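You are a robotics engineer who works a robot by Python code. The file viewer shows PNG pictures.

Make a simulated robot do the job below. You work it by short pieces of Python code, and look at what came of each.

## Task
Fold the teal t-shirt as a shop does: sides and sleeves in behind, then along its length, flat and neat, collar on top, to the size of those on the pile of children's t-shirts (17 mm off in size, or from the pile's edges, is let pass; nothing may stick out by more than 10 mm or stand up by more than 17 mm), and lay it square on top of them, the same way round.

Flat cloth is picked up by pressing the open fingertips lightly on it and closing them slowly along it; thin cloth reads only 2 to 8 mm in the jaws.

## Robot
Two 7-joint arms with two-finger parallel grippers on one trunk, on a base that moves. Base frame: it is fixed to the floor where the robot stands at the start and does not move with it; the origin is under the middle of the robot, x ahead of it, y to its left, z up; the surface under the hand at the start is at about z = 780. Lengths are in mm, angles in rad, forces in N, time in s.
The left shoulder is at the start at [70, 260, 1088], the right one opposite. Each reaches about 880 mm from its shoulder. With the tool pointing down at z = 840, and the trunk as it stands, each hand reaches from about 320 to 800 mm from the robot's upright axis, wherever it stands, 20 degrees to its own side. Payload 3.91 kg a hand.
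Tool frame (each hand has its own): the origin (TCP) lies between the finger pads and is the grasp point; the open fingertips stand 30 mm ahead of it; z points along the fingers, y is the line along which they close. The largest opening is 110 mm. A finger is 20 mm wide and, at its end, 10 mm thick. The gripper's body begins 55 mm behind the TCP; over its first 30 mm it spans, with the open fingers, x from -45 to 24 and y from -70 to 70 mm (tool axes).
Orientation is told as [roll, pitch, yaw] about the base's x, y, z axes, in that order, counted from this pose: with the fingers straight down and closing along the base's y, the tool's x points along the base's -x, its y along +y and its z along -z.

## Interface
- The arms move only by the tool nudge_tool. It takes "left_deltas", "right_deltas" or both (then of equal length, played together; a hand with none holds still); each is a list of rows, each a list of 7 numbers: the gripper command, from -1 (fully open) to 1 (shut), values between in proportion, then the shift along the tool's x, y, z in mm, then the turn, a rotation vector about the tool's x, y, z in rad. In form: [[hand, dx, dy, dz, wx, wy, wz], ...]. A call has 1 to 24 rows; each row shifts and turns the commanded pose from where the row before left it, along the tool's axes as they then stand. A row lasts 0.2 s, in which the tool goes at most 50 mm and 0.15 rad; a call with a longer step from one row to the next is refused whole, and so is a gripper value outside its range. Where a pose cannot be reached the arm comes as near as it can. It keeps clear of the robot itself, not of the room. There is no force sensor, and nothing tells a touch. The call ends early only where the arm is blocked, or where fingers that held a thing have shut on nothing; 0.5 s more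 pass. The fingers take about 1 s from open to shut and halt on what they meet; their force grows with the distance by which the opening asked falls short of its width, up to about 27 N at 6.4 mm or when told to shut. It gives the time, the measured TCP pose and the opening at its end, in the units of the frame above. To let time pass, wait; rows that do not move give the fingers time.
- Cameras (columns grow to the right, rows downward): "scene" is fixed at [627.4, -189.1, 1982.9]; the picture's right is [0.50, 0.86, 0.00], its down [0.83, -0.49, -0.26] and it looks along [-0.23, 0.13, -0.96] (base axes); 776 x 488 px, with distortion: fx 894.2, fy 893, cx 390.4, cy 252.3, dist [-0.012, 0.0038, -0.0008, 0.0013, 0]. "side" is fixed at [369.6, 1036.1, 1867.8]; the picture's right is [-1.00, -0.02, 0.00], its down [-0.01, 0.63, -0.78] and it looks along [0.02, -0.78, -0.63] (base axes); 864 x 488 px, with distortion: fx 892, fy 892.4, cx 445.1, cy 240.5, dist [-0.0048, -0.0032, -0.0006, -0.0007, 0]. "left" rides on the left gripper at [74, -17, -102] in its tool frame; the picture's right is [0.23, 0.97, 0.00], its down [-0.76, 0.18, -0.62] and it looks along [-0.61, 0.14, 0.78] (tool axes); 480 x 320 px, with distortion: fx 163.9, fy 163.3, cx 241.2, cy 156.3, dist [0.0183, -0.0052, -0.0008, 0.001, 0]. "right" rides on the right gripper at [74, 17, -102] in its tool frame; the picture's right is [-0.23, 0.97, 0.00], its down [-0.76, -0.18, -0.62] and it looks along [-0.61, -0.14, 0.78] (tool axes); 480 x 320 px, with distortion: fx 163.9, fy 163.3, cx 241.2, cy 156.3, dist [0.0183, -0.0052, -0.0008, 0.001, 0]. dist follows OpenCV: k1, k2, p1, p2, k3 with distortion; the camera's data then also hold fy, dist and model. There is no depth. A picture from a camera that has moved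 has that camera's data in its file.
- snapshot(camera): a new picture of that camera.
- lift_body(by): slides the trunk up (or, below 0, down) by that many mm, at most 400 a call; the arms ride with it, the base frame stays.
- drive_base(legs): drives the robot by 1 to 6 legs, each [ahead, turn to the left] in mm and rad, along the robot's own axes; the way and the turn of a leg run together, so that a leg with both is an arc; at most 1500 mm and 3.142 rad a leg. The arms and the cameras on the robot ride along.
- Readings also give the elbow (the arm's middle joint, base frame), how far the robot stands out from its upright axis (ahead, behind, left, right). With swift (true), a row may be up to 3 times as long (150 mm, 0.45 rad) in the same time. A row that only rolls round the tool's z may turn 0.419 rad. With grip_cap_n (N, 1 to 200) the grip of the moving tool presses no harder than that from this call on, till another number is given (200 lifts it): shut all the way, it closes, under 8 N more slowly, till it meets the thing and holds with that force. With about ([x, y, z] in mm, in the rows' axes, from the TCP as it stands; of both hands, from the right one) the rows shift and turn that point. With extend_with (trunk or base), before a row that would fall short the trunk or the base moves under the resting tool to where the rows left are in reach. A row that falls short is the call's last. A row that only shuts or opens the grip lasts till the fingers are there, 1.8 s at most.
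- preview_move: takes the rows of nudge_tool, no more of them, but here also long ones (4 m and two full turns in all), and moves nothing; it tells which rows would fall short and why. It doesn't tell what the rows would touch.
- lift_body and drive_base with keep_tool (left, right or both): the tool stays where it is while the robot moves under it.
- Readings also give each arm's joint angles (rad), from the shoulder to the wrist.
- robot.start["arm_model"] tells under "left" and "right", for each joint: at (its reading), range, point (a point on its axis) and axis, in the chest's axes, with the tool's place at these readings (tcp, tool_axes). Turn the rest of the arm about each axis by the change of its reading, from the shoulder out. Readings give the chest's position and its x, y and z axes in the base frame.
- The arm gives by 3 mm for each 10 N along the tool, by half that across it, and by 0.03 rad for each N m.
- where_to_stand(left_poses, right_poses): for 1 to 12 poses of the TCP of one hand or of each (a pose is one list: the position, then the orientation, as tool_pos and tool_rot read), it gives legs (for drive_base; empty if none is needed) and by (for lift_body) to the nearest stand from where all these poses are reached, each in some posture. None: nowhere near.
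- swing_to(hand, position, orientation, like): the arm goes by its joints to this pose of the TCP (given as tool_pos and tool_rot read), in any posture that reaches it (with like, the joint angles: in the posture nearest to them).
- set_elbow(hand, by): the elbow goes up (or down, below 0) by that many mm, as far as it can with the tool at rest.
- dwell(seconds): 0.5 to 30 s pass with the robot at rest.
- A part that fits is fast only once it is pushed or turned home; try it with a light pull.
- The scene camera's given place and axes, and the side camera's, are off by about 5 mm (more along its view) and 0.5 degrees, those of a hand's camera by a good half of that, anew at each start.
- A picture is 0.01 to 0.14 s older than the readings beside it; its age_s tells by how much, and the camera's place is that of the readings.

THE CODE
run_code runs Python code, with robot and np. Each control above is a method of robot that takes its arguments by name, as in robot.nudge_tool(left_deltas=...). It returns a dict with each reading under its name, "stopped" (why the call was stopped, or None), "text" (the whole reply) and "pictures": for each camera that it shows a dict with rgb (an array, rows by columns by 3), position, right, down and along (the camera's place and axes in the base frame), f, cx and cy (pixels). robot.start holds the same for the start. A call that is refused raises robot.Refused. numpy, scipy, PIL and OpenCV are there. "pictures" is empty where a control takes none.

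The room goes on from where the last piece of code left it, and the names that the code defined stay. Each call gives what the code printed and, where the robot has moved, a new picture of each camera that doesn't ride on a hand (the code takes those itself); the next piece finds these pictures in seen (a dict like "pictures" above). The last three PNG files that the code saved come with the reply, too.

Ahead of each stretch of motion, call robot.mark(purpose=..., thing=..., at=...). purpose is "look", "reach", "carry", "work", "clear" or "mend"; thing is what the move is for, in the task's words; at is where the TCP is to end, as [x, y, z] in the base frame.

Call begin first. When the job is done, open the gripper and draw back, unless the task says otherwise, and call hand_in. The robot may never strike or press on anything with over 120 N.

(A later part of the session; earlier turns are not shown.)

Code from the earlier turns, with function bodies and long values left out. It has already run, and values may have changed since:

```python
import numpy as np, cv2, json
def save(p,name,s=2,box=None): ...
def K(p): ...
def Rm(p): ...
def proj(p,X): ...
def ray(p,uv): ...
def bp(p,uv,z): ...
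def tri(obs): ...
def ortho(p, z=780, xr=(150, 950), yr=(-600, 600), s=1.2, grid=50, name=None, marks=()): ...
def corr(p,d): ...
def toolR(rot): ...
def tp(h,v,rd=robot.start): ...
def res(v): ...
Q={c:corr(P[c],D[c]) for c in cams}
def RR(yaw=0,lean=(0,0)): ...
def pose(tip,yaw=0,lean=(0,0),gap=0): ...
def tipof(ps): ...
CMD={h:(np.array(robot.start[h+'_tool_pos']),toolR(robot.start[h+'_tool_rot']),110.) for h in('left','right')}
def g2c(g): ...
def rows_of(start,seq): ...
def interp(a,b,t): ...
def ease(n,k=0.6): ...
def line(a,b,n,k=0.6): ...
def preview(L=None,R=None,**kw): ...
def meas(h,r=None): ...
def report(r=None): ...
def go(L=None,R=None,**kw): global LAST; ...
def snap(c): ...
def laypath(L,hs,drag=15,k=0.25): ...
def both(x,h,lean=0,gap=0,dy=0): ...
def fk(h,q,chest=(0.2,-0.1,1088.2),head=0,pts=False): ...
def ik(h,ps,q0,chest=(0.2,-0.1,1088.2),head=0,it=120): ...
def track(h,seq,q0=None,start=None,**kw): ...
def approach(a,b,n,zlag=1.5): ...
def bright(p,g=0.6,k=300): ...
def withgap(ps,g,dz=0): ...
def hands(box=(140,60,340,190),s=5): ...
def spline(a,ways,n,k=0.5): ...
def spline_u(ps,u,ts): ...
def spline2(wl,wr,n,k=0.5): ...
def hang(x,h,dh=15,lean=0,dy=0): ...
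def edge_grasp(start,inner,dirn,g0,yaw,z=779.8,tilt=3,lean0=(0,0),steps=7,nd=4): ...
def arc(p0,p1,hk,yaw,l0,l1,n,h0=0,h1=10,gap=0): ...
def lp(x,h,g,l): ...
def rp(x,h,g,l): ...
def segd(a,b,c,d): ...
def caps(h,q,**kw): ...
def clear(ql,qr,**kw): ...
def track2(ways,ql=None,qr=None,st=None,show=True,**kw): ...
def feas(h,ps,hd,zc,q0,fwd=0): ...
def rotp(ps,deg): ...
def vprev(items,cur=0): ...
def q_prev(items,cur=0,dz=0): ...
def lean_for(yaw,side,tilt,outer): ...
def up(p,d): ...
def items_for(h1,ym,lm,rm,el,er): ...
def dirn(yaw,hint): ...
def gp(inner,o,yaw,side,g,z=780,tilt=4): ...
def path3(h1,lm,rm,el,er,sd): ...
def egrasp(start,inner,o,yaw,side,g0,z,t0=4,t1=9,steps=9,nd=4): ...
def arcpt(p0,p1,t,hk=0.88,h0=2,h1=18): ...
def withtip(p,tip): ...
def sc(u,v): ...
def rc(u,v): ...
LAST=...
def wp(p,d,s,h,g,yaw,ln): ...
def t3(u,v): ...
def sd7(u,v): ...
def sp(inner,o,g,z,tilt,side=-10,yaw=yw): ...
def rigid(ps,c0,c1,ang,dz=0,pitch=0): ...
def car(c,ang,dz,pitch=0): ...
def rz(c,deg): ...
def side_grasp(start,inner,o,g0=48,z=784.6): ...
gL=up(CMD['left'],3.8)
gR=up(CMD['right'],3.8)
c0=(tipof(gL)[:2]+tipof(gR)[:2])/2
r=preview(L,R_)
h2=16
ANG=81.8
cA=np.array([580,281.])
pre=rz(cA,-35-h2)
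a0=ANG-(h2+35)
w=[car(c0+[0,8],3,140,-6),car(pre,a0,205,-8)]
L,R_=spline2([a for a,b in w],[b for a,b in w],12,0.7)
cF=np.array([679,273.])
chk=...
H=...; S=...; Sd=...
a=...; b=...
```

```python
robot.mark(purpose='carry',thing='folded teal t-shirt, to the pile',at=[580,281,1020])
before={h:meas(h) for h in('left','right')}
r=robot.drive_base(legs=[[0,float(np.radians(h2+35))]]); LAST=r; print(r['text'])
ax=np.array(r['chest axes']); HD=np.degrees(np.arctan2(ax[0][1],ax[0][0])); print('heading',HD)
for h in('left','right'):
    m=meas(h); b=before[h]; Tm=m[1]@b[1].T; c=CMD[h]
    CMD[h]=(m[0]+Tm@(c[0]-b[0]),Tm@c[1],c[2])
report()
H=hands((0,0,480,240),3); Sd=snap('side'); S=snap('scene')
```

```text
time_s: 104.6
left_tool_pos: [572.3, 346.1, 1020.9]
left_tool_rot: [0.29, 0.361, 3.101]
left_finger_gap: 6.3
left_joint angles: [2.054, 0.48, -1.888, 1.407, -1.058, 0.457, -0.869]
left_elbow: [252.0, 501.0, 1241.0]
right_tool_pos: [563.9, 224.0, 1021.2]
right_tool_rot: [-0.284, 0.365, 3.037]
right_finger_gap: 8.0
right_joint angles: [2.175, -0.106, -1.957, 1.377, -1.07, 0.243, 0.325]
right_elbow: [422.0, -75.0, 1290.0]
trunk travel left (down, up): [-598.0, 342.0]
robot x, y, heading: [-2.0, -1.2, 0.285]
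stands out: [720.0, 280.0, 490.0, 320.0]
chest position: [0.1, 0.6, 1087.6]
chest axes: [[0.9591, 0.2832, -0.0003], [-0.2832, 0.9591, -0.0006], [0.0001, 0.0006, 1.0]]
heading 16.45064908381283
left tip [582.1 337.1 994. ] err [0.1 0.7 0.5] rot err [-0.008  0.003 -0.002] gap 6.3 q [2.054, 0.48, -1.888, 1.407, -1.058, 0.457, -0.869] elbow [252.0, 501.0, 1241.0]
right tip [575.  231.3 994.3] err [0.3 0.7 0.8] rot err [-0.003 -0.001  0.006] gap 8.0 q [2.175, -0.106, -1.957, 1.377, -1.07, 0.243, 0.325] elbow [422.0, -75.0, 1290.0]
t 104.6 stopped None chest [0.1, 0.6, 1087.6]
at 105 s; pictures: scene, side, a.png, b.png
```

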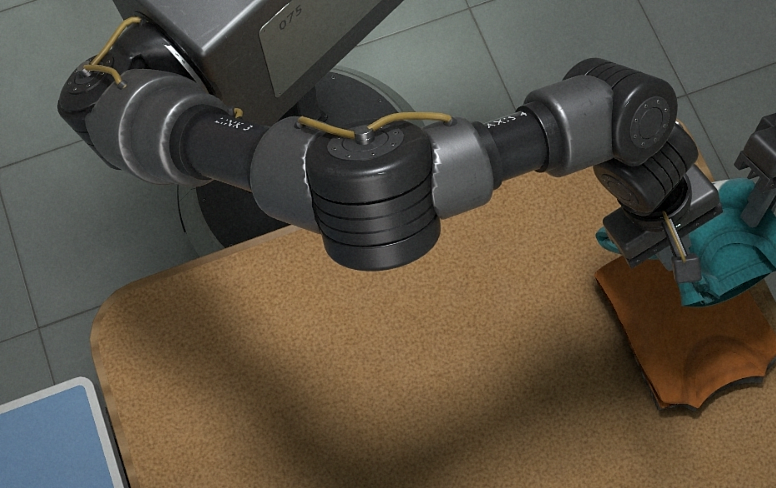

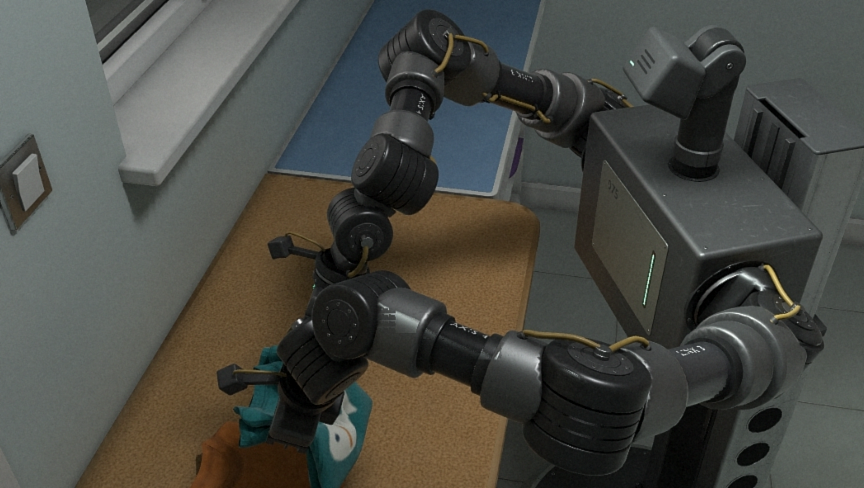

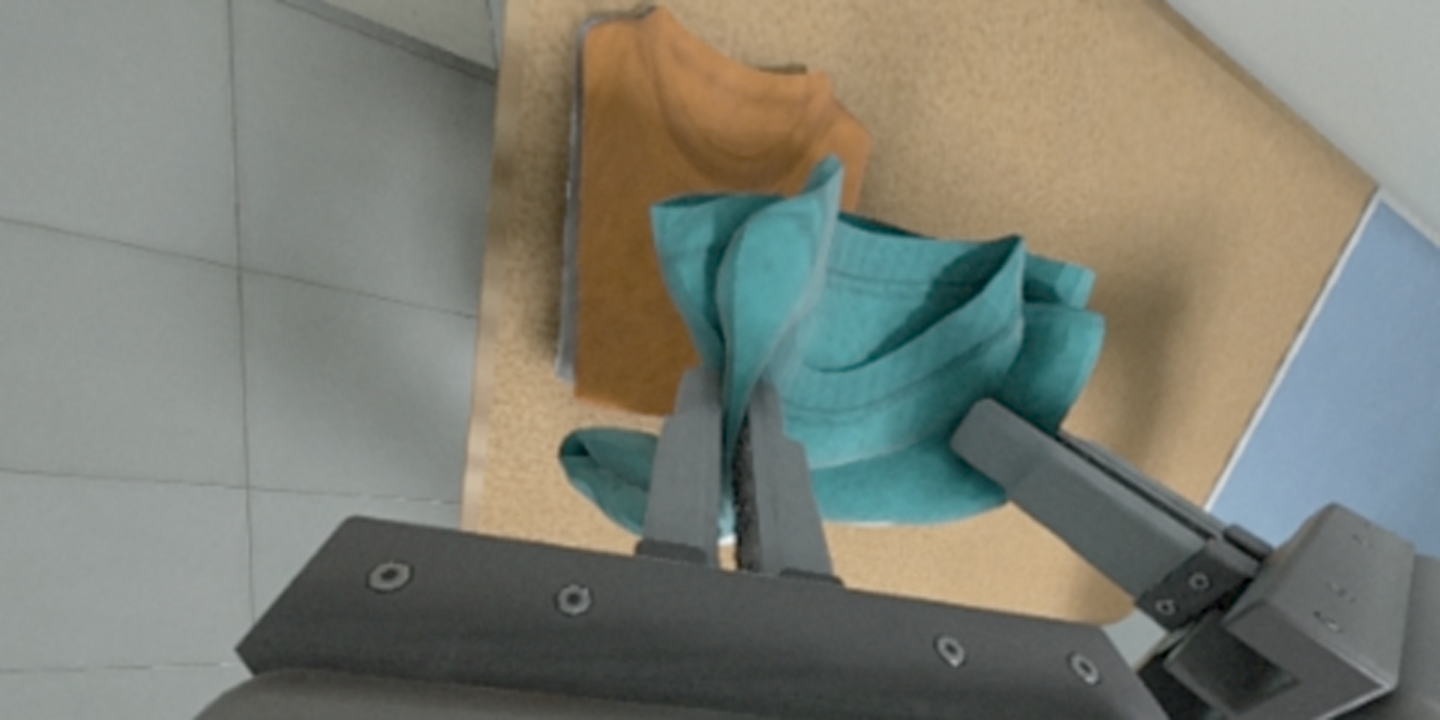

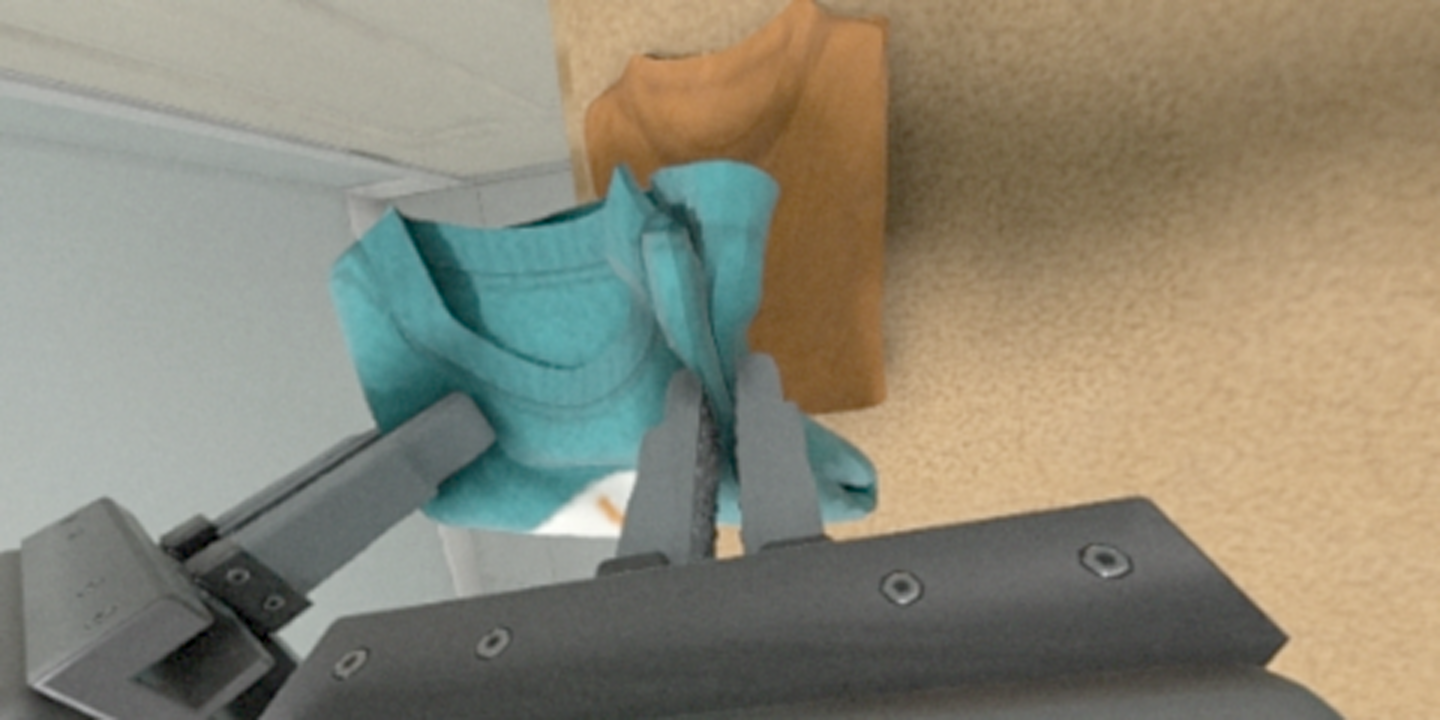

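```python
H8=H
for nm,o in [('pile tip R',[(H['left'],t3(826,73)),(H['right'],t3(808,0)),(Q['scene'],(570+642/5-.5,200+1040/5-.5))]),
 ('pile tip L',[(H['left'],t3(657,6)),(H['right'],t3(635,56)),(Q['scene'],(570+970/5-.5,200+880/5-.5))]),
 ('pile near L',[(H['left'],t3(574,400)),(Q['scene'],(570+685/5-.5,200+125/5-.5))]),
 ('pile near R',[(H['right'],t3(886,402)),(Q['scene'],(570+125/5-.5,200+378/5-.5))]),
 ('fold R',[(H['right'],t3(877,490)),(S,(596,236))])]:
    X,e=tri(o); print(nm,X.round(1),np.round(e,1))
ortho(bright(H['left']),z=814,xr=(480,800),yr=(130,450),s=3,grid=20,name='o1.png')
ortho(bright(H['right']),z=814,xr=(480,800),yr=(130,450),s=3,grid=20,name='o2.png')
save(bright(Sd),'c.png',6,(190,330,400,488))
```

```text
pile tip R [742.9 217.3 808.6] [0.6 2.2 2.6]
pile tip L [755.2 320.5 802.9] [1.4 1.6 0.3]
pile near L [545.6 370.1 820.9] [2.8 2.8]
pile near R [529.1 199.2 820.1] [0.9 0.9]
fold R [495.1 205.6 885.8] [1.9 1.9]
at 105 s; pictures: o1.png, o2.png, c.png
```

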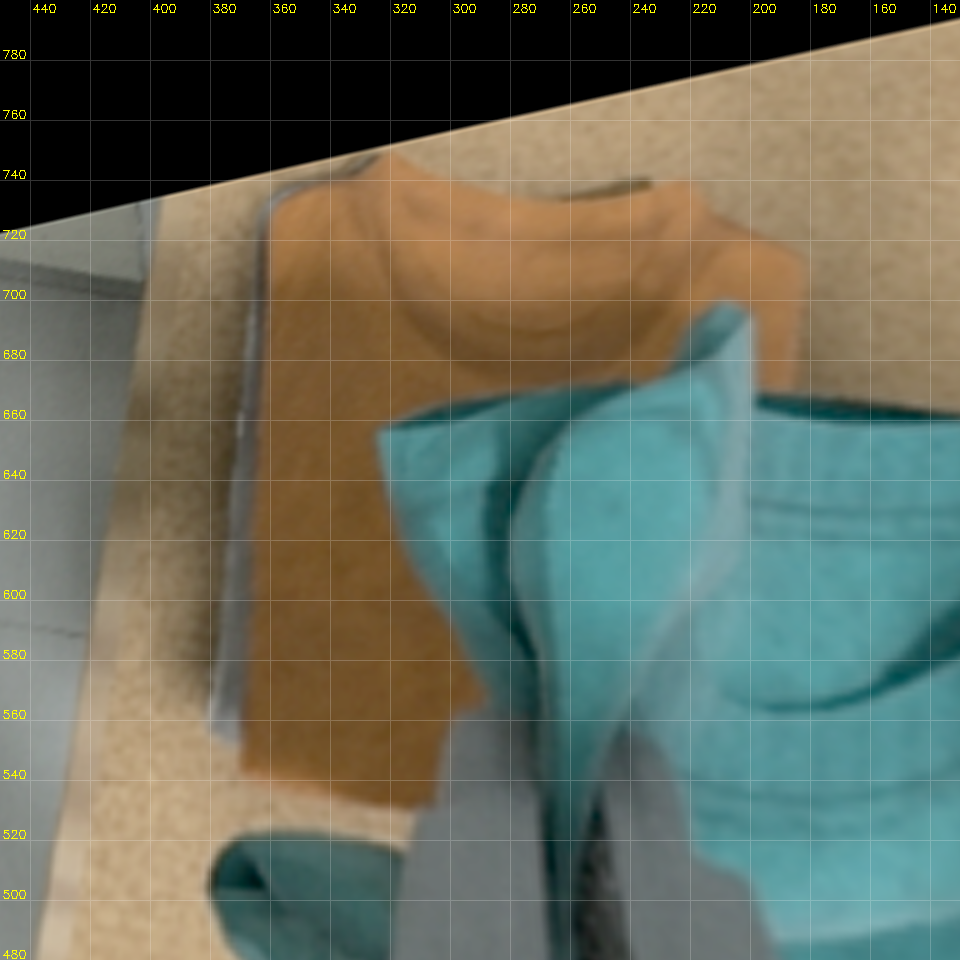

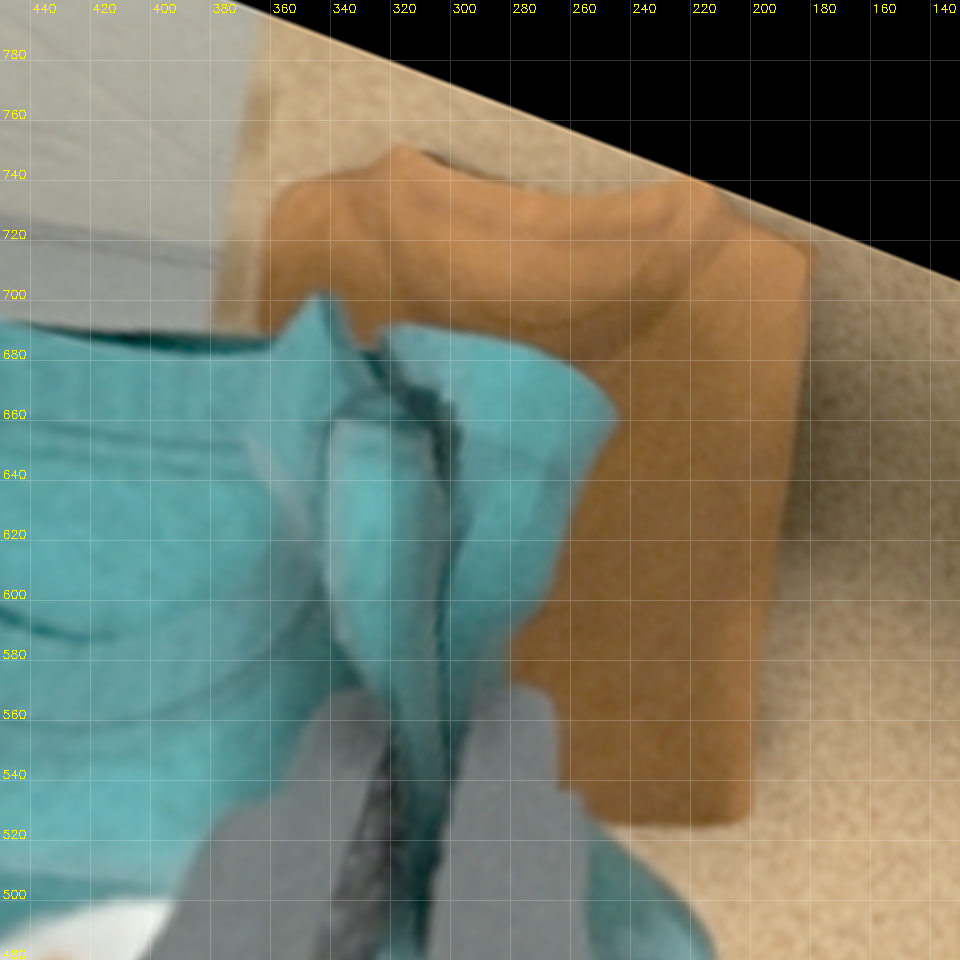

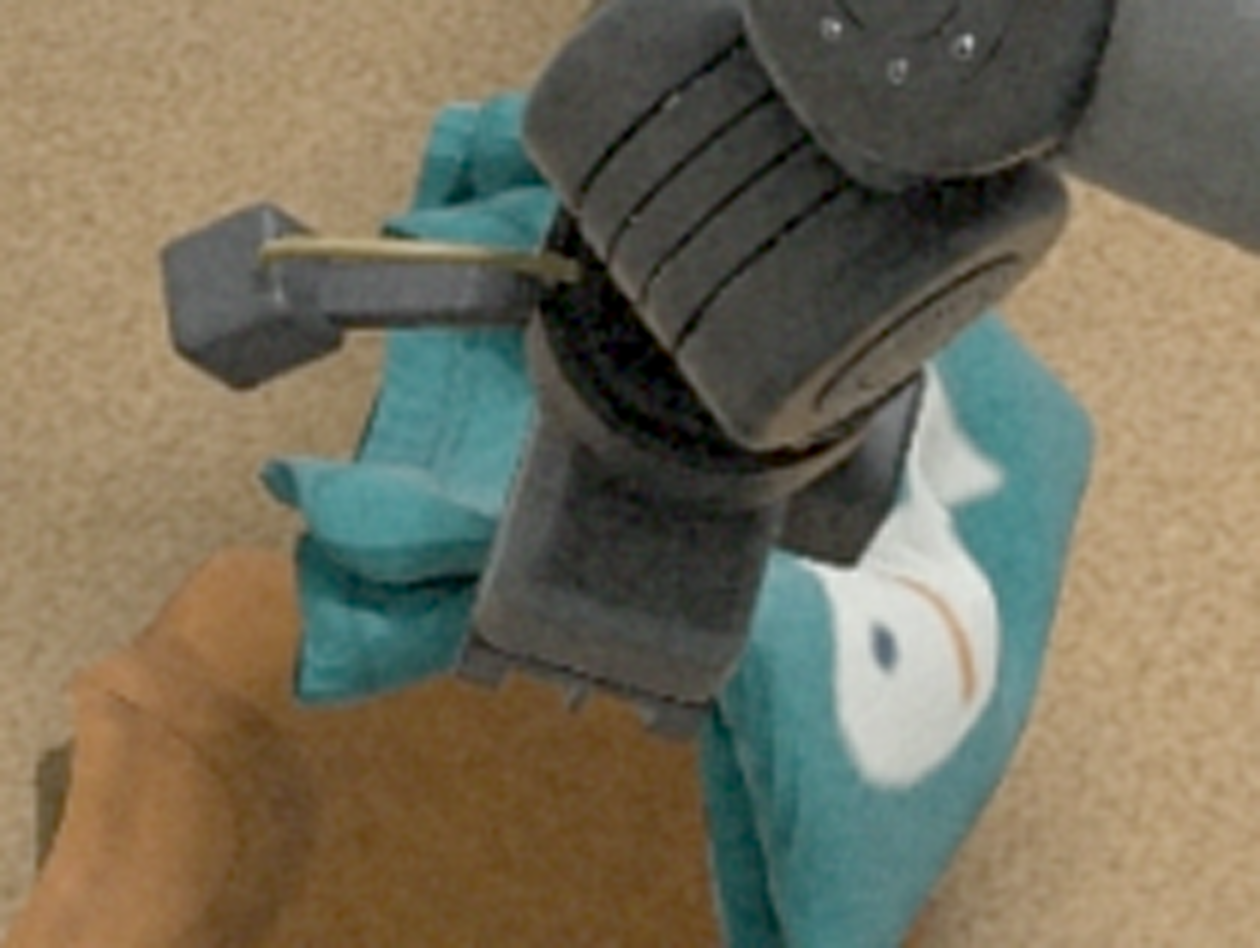

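```python
def at(x,z,pitch,dy=0,da=0): return car((x,273+dy+(679-x)*0.085),ANG+da,z-788.4,pitch)
w=[at(612,948,-8),at(643,908,-7),at(668,862,-5)]
L,R_=spline2([a for a,b in w],[b for a,b in w],12,0.7)
r=preview(L,R_)
if 'every row is in reach' in r['text']:
    robot.mark(purpose='carry',thing='folded teal t-shirt, onto the pile',at=list(L[-1][0]))
    go(L,R_)
    H=hands((0,0,480,240),3); Sd=snap('side'); S=snap('scene')
    ortho(bright(S),z=828,xr=(480,800),yr=(130,450),s=3,grid=20,name='o1.png')
```

```text
every row is in reach
left tip [671.8 325.5 862.4] err [-0.5 -1.5  0.4] rot err [-0.004  0.    -0.003] gap 6.3 q [1.784, 0.183, -2.051, 0.846, -0.915, 0.59, -1.065] elbow [338.0, 414.0, 1153.0]
right tip [664.2 221.7 862.8] err [0.6 0.8 0.8] rot err [ 0.003 -0.     0.007] gap 8.0 q [1.88, -0.11, -2.115, 1.082, -0.906, 0.208, 0.096] elbow [467.0, -63.0, 1186.0]
t 107.9 stopped None chest [0.1, 0.3, 1087.6]
at 108 s; pictures: scene, side, a.png, b.png, o1.png
```

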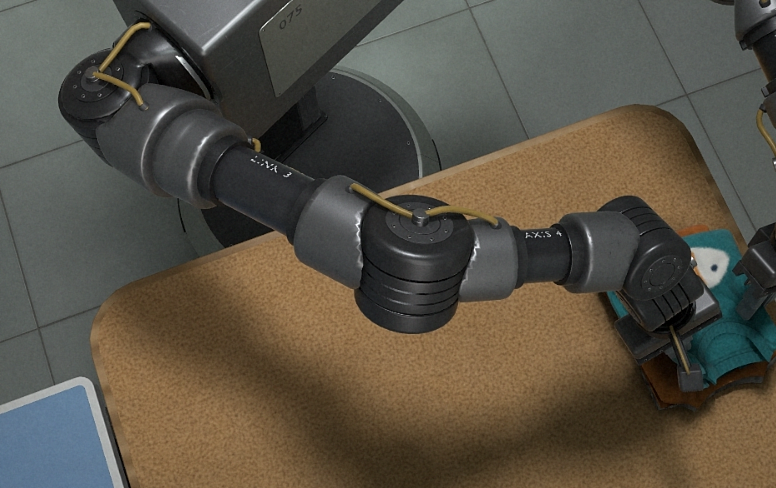

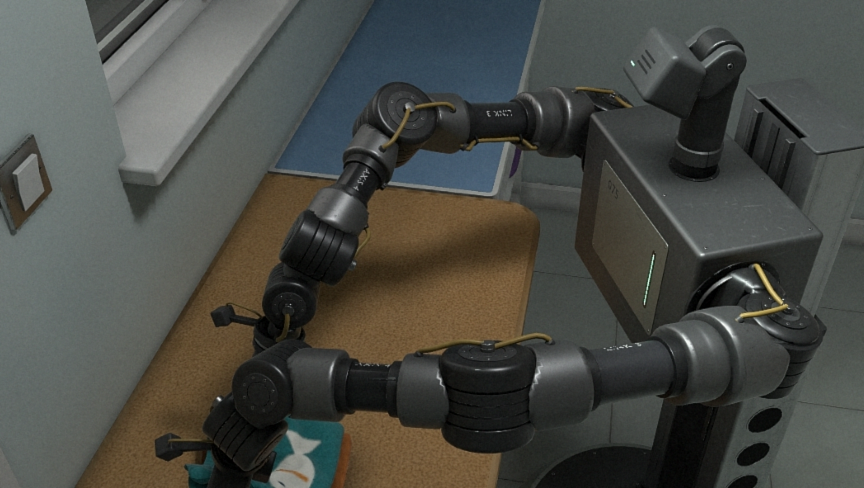

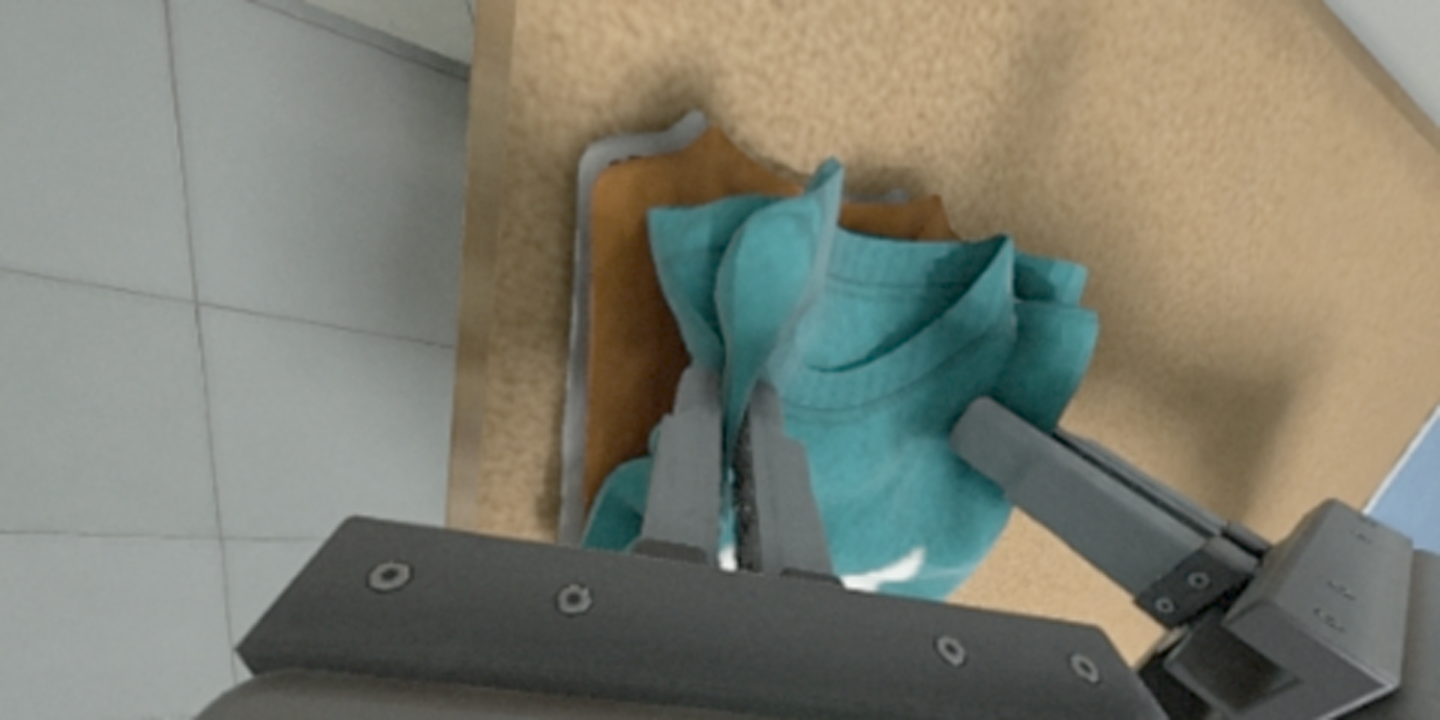

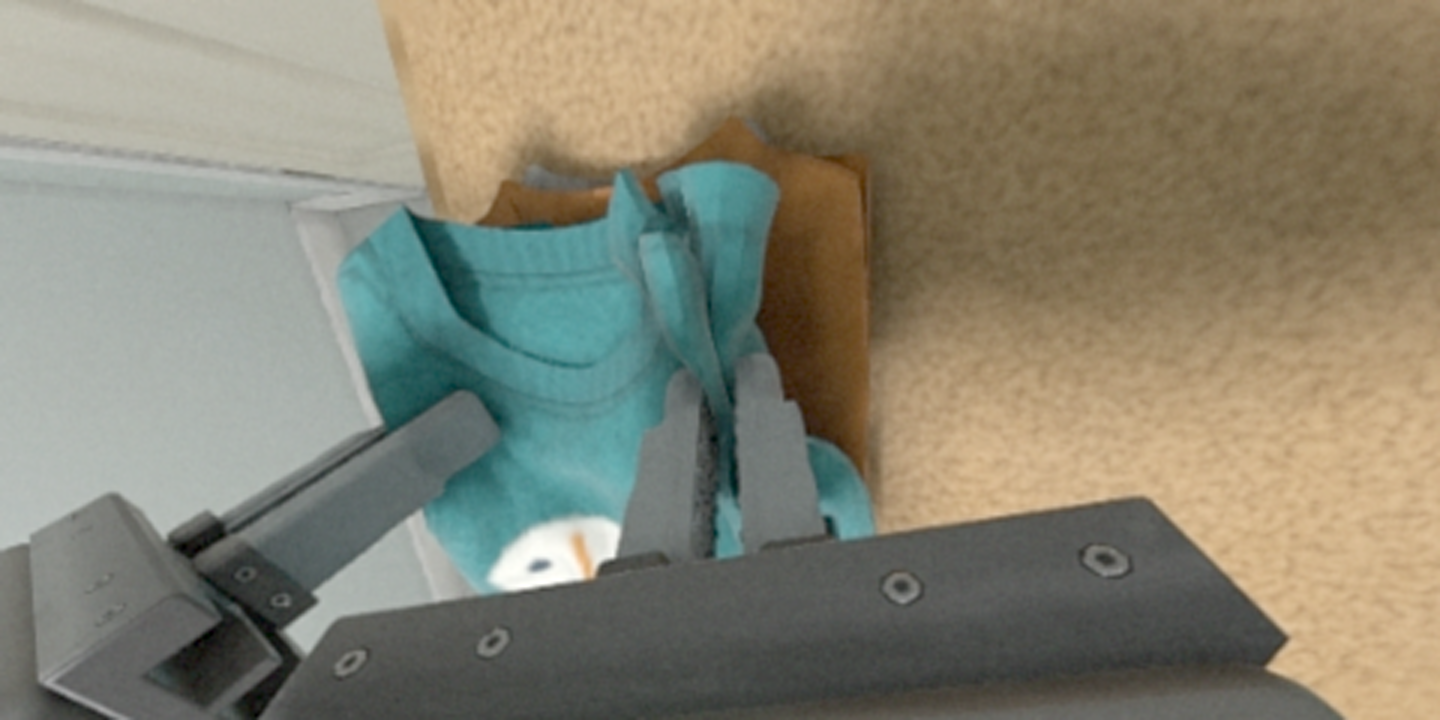

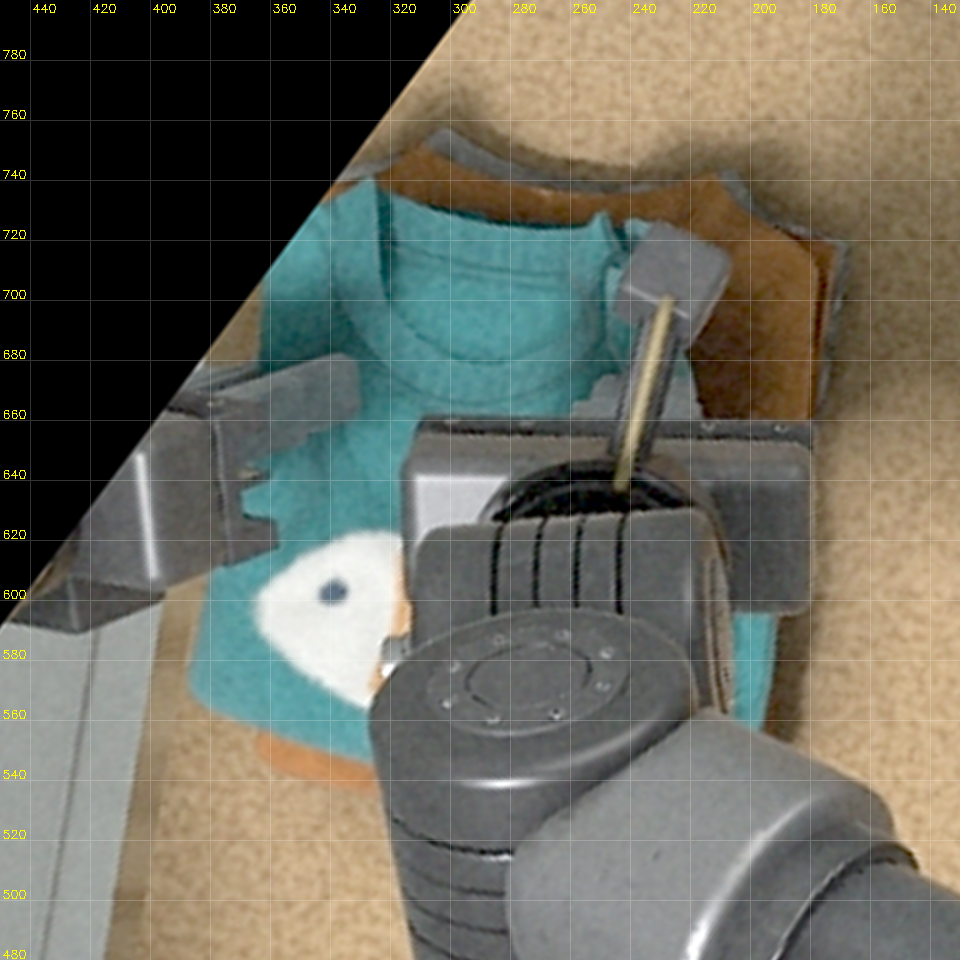

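```python
save(bright(Sd),'a.png',7,(180,390,380,488)); save(bright(S),'b.png',6,(580,200,776,420))
e_s=proj(S,[800-592/3,450-332/3,828])[0]
print('eye',tri([(S,e_s),(H['right'],t3(540,566))]))
H9=H;S9=S;Sd9=Sd
```

```text
eye (array([603.34722946, 323.00356833, 863.39566228]), [0.1635595749190925, 0.16355957491901985])
at 108 s; pictures: a.png, b.png
```

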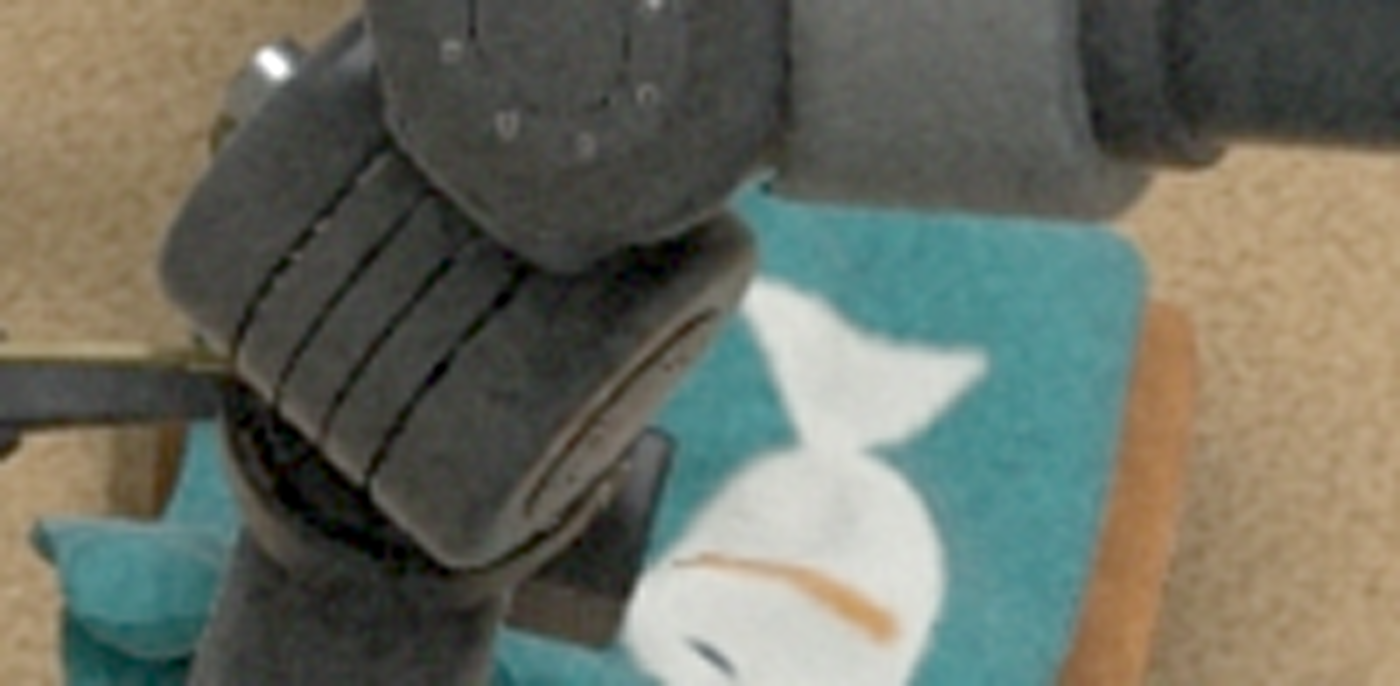

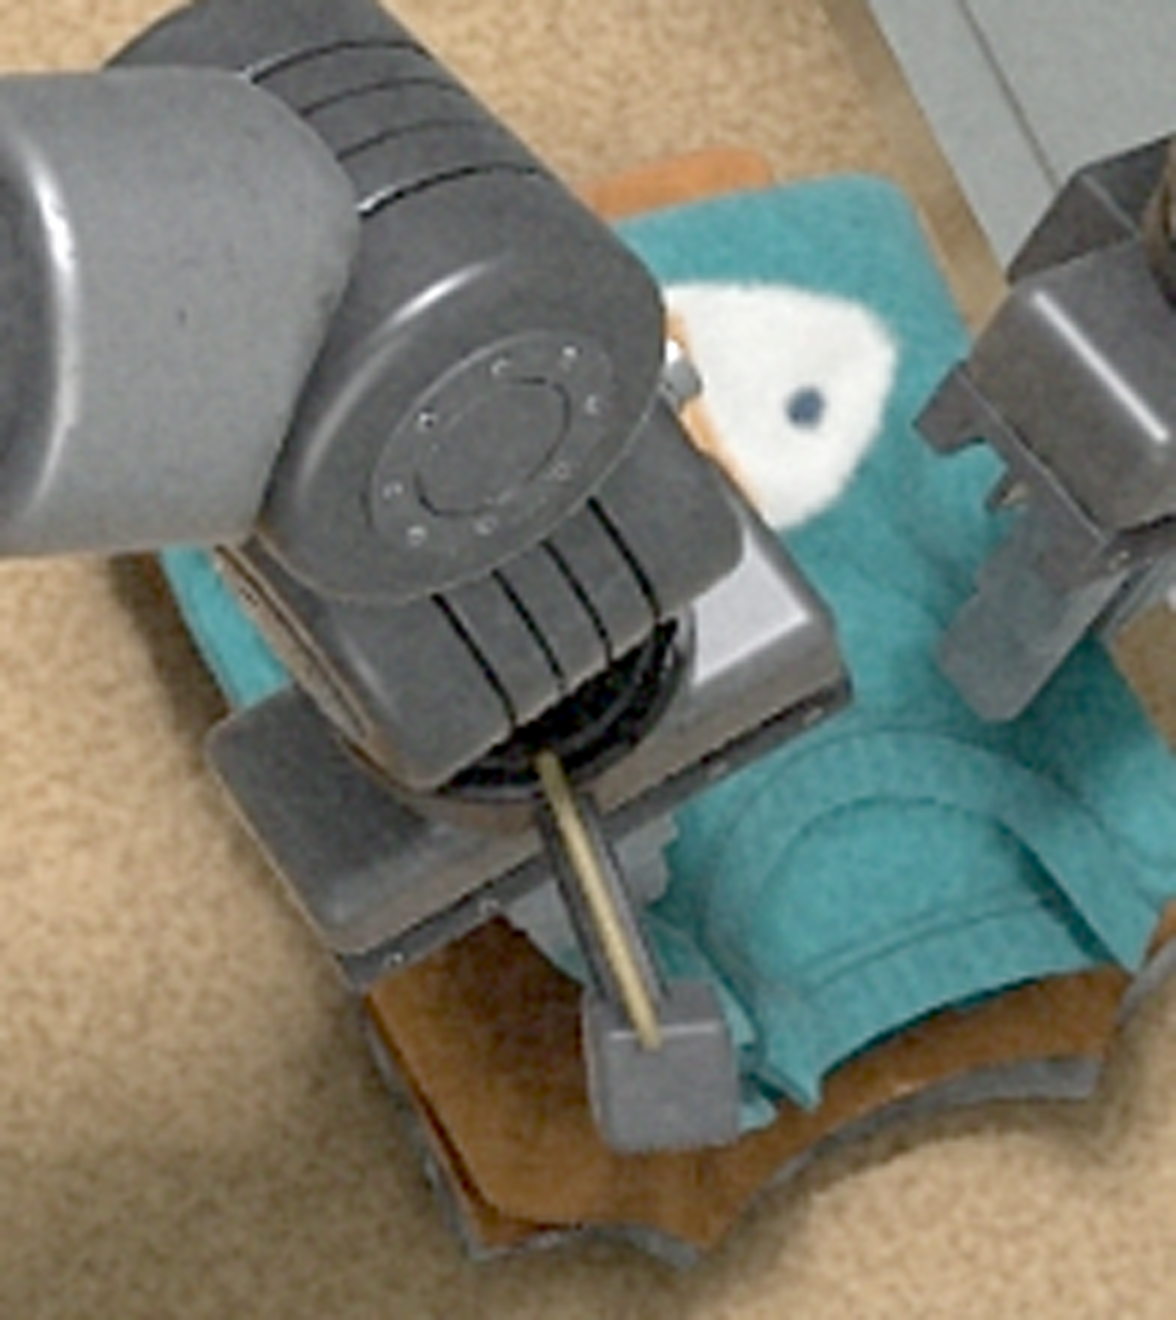

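```python
w=[at(636,918,-7),at(598,952,-8),at(596,932,-8),at(634,897,-7),at(664,856,-5)]
L1,R1=spline2([a for a,b in w[:2]],[b for a,b in w[:2]],8,0.7)
r=preview(L1,R1)
if 'every row is in reach' in r['text']:
    robot.mark(purpose='mend',thing='folded teal t-shirt: land the fold on the pile edge',at=list(w[-1][0][0]))
    sv=dict(CMD); CMD['left'],CMD['right']=L1[-1],R1[-1]
    L2,R2=spline2([a for a,b in w[2:]],[b for a,b in w[2:]],13,0.7); CMD.update(sv)
    go(L1+[L1[-1]]+L2,R1+[R1[-1]]+R2)
    H=hands((0,0,480,240),2); Sd=snap('side'); S=snap('scene')
    save(bright(Sd),'a.png',7,(180,390,380,488)); save(bright(S),'b.png',5,(580,200,776,420))
    ortho(bright(S),z=832,xr=(480,800),yr=(130,450),s=3,grid=20,name='o1.png')
```

```text
every row is in reach
left tip [668.2 325.6 856.8] err [-0.1 -1.8  0.8] rot err [-0.005  0.002  0.002] gap 6.3 q [1.773, 0.199, -2.021, 0.873, -0.932, 0.555, -1.07] elbow [336.0, 420.0, 1149.0]
right tip [660.4 221.2 856.7] err [0.8 0.  0.7] rot err [ 0.003 -0.001  0.004] gap 8.0 q [1.883, -0.11, -2.133, 1.108, -0.887, 0.199, 0.126] elbow [467.0, -63.0, 1186.0]
t 112.8 stopped None chest [0.3, -0.0, 1086.6]
at 113 s; pictures: scene, side, a.png, b.png, o1.png
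```

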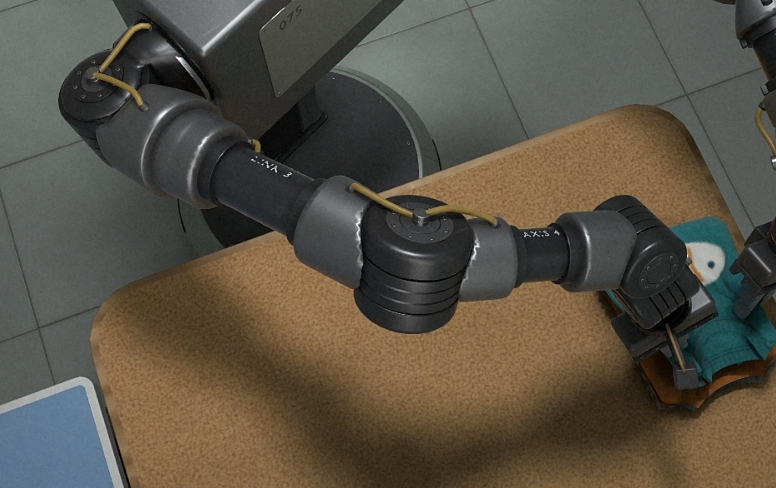

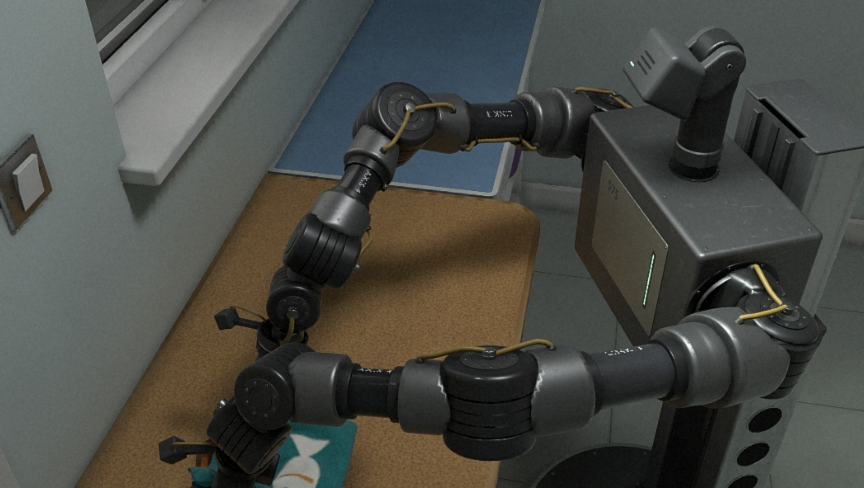

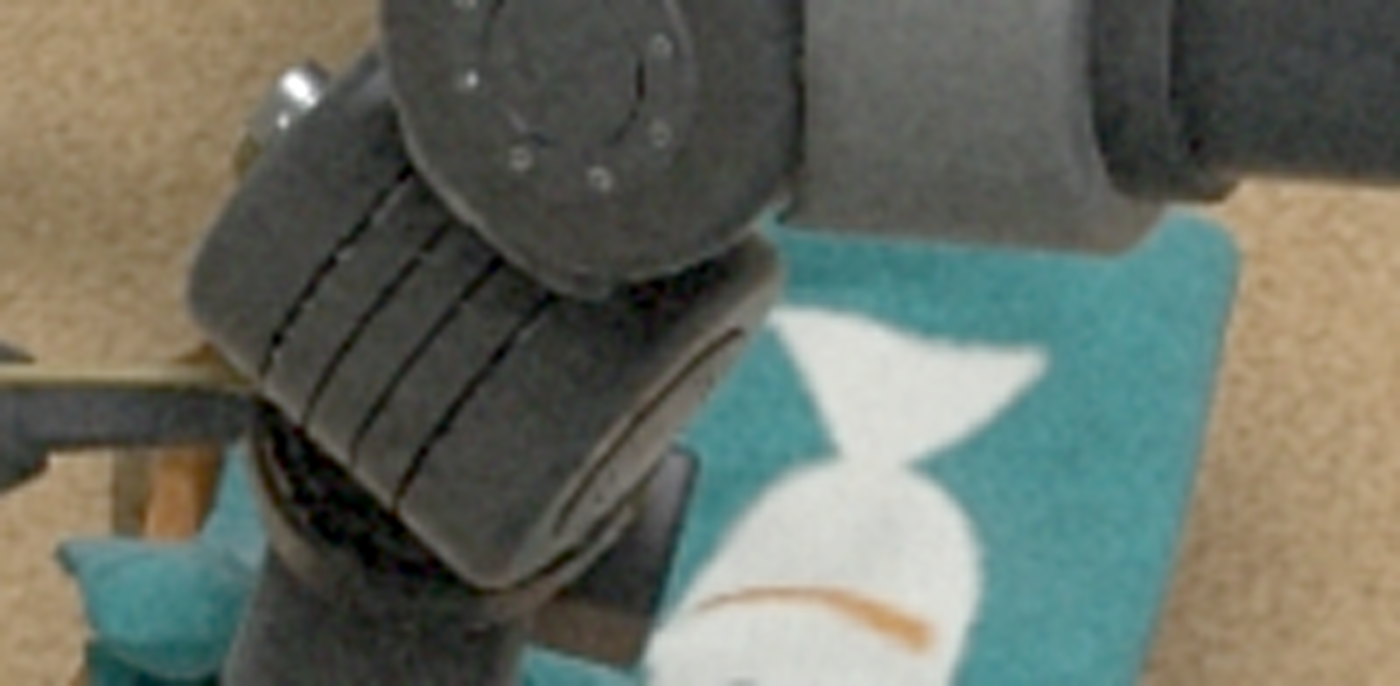

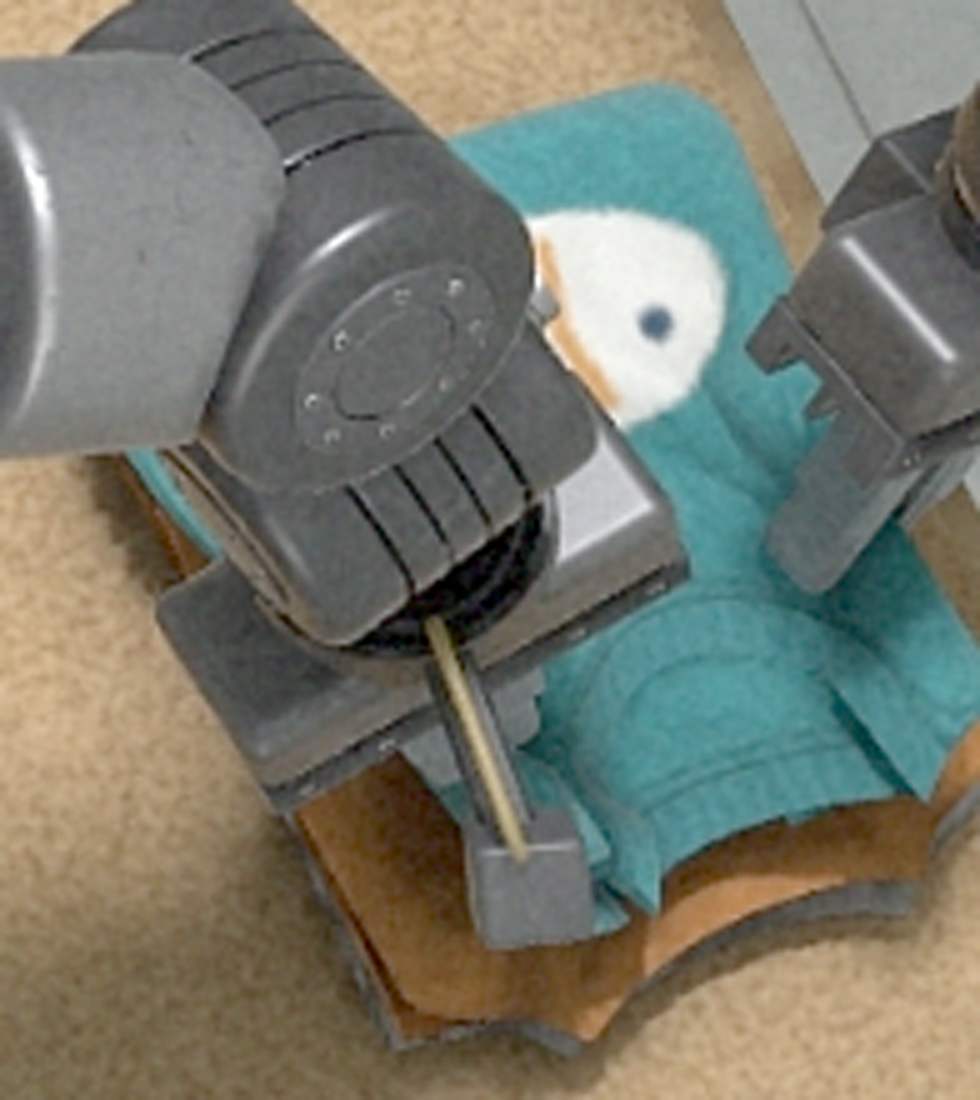

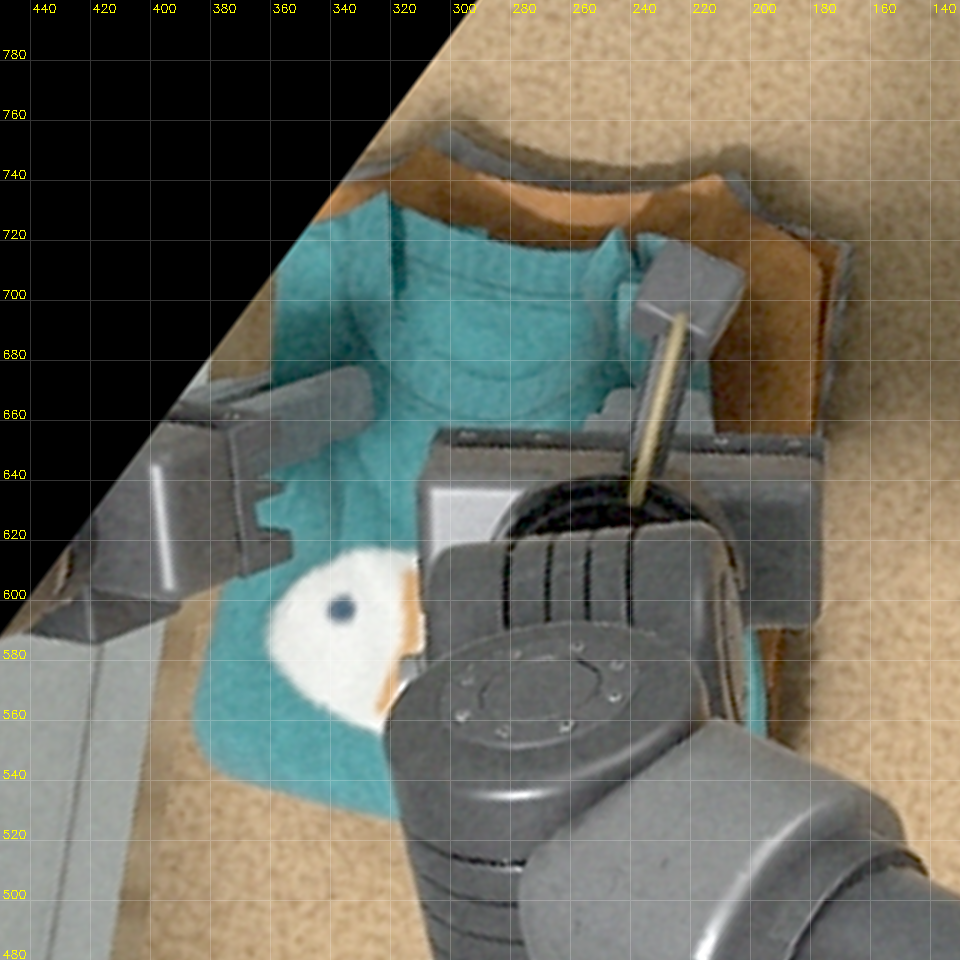

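```python
w=[at(676,842,-4,0.5),at(680,826,-2,0.5)]
L,R_=spline2([a for a,b in w],[b for a,b in w],7,0.8)
r=preview(L,R_)
if 'every row is in reach' in r['text']:
    robot.mark(purpose='carry',thing='folded teal t-shirt, onto the pile',at=list(L[-1][0]))
    go(L,R_)
    H=hands((0,0,480,240),3); Sd=snap('side'); S=snap('scene')
    ortho(bright(S),z=828,xr=(480,800),yr=(130,450),s=3,grid=20,name='o1.png')
```

```text
every row is in reach
left tip [683.1 324.9 832.1] err [-1.3 -1.4  6. ] rot err [-0.01  -0.003 -0.001] gap 6.3 q [1.707, 0.044, -2.192, 0.567, -0.894, 0.784, -1.108] elbow [359.0, 368.0, 1120.0]
right tip [675.1 221.1 830.9] err [-0.6  0.8  4.9] rot err [ 0.    -0.003  0.003] gap 8.0 q [1.81, -0.14, -2.169, 0.953, -0.86, 0.29, 0.052] elbow [469.0, -52.0, 1158.0]
t 114.6 stopped None chest [-1.5, -0.5, 1086.8]
at 116 s; pictures: scene, side, a.png, b.png, o1.png
```

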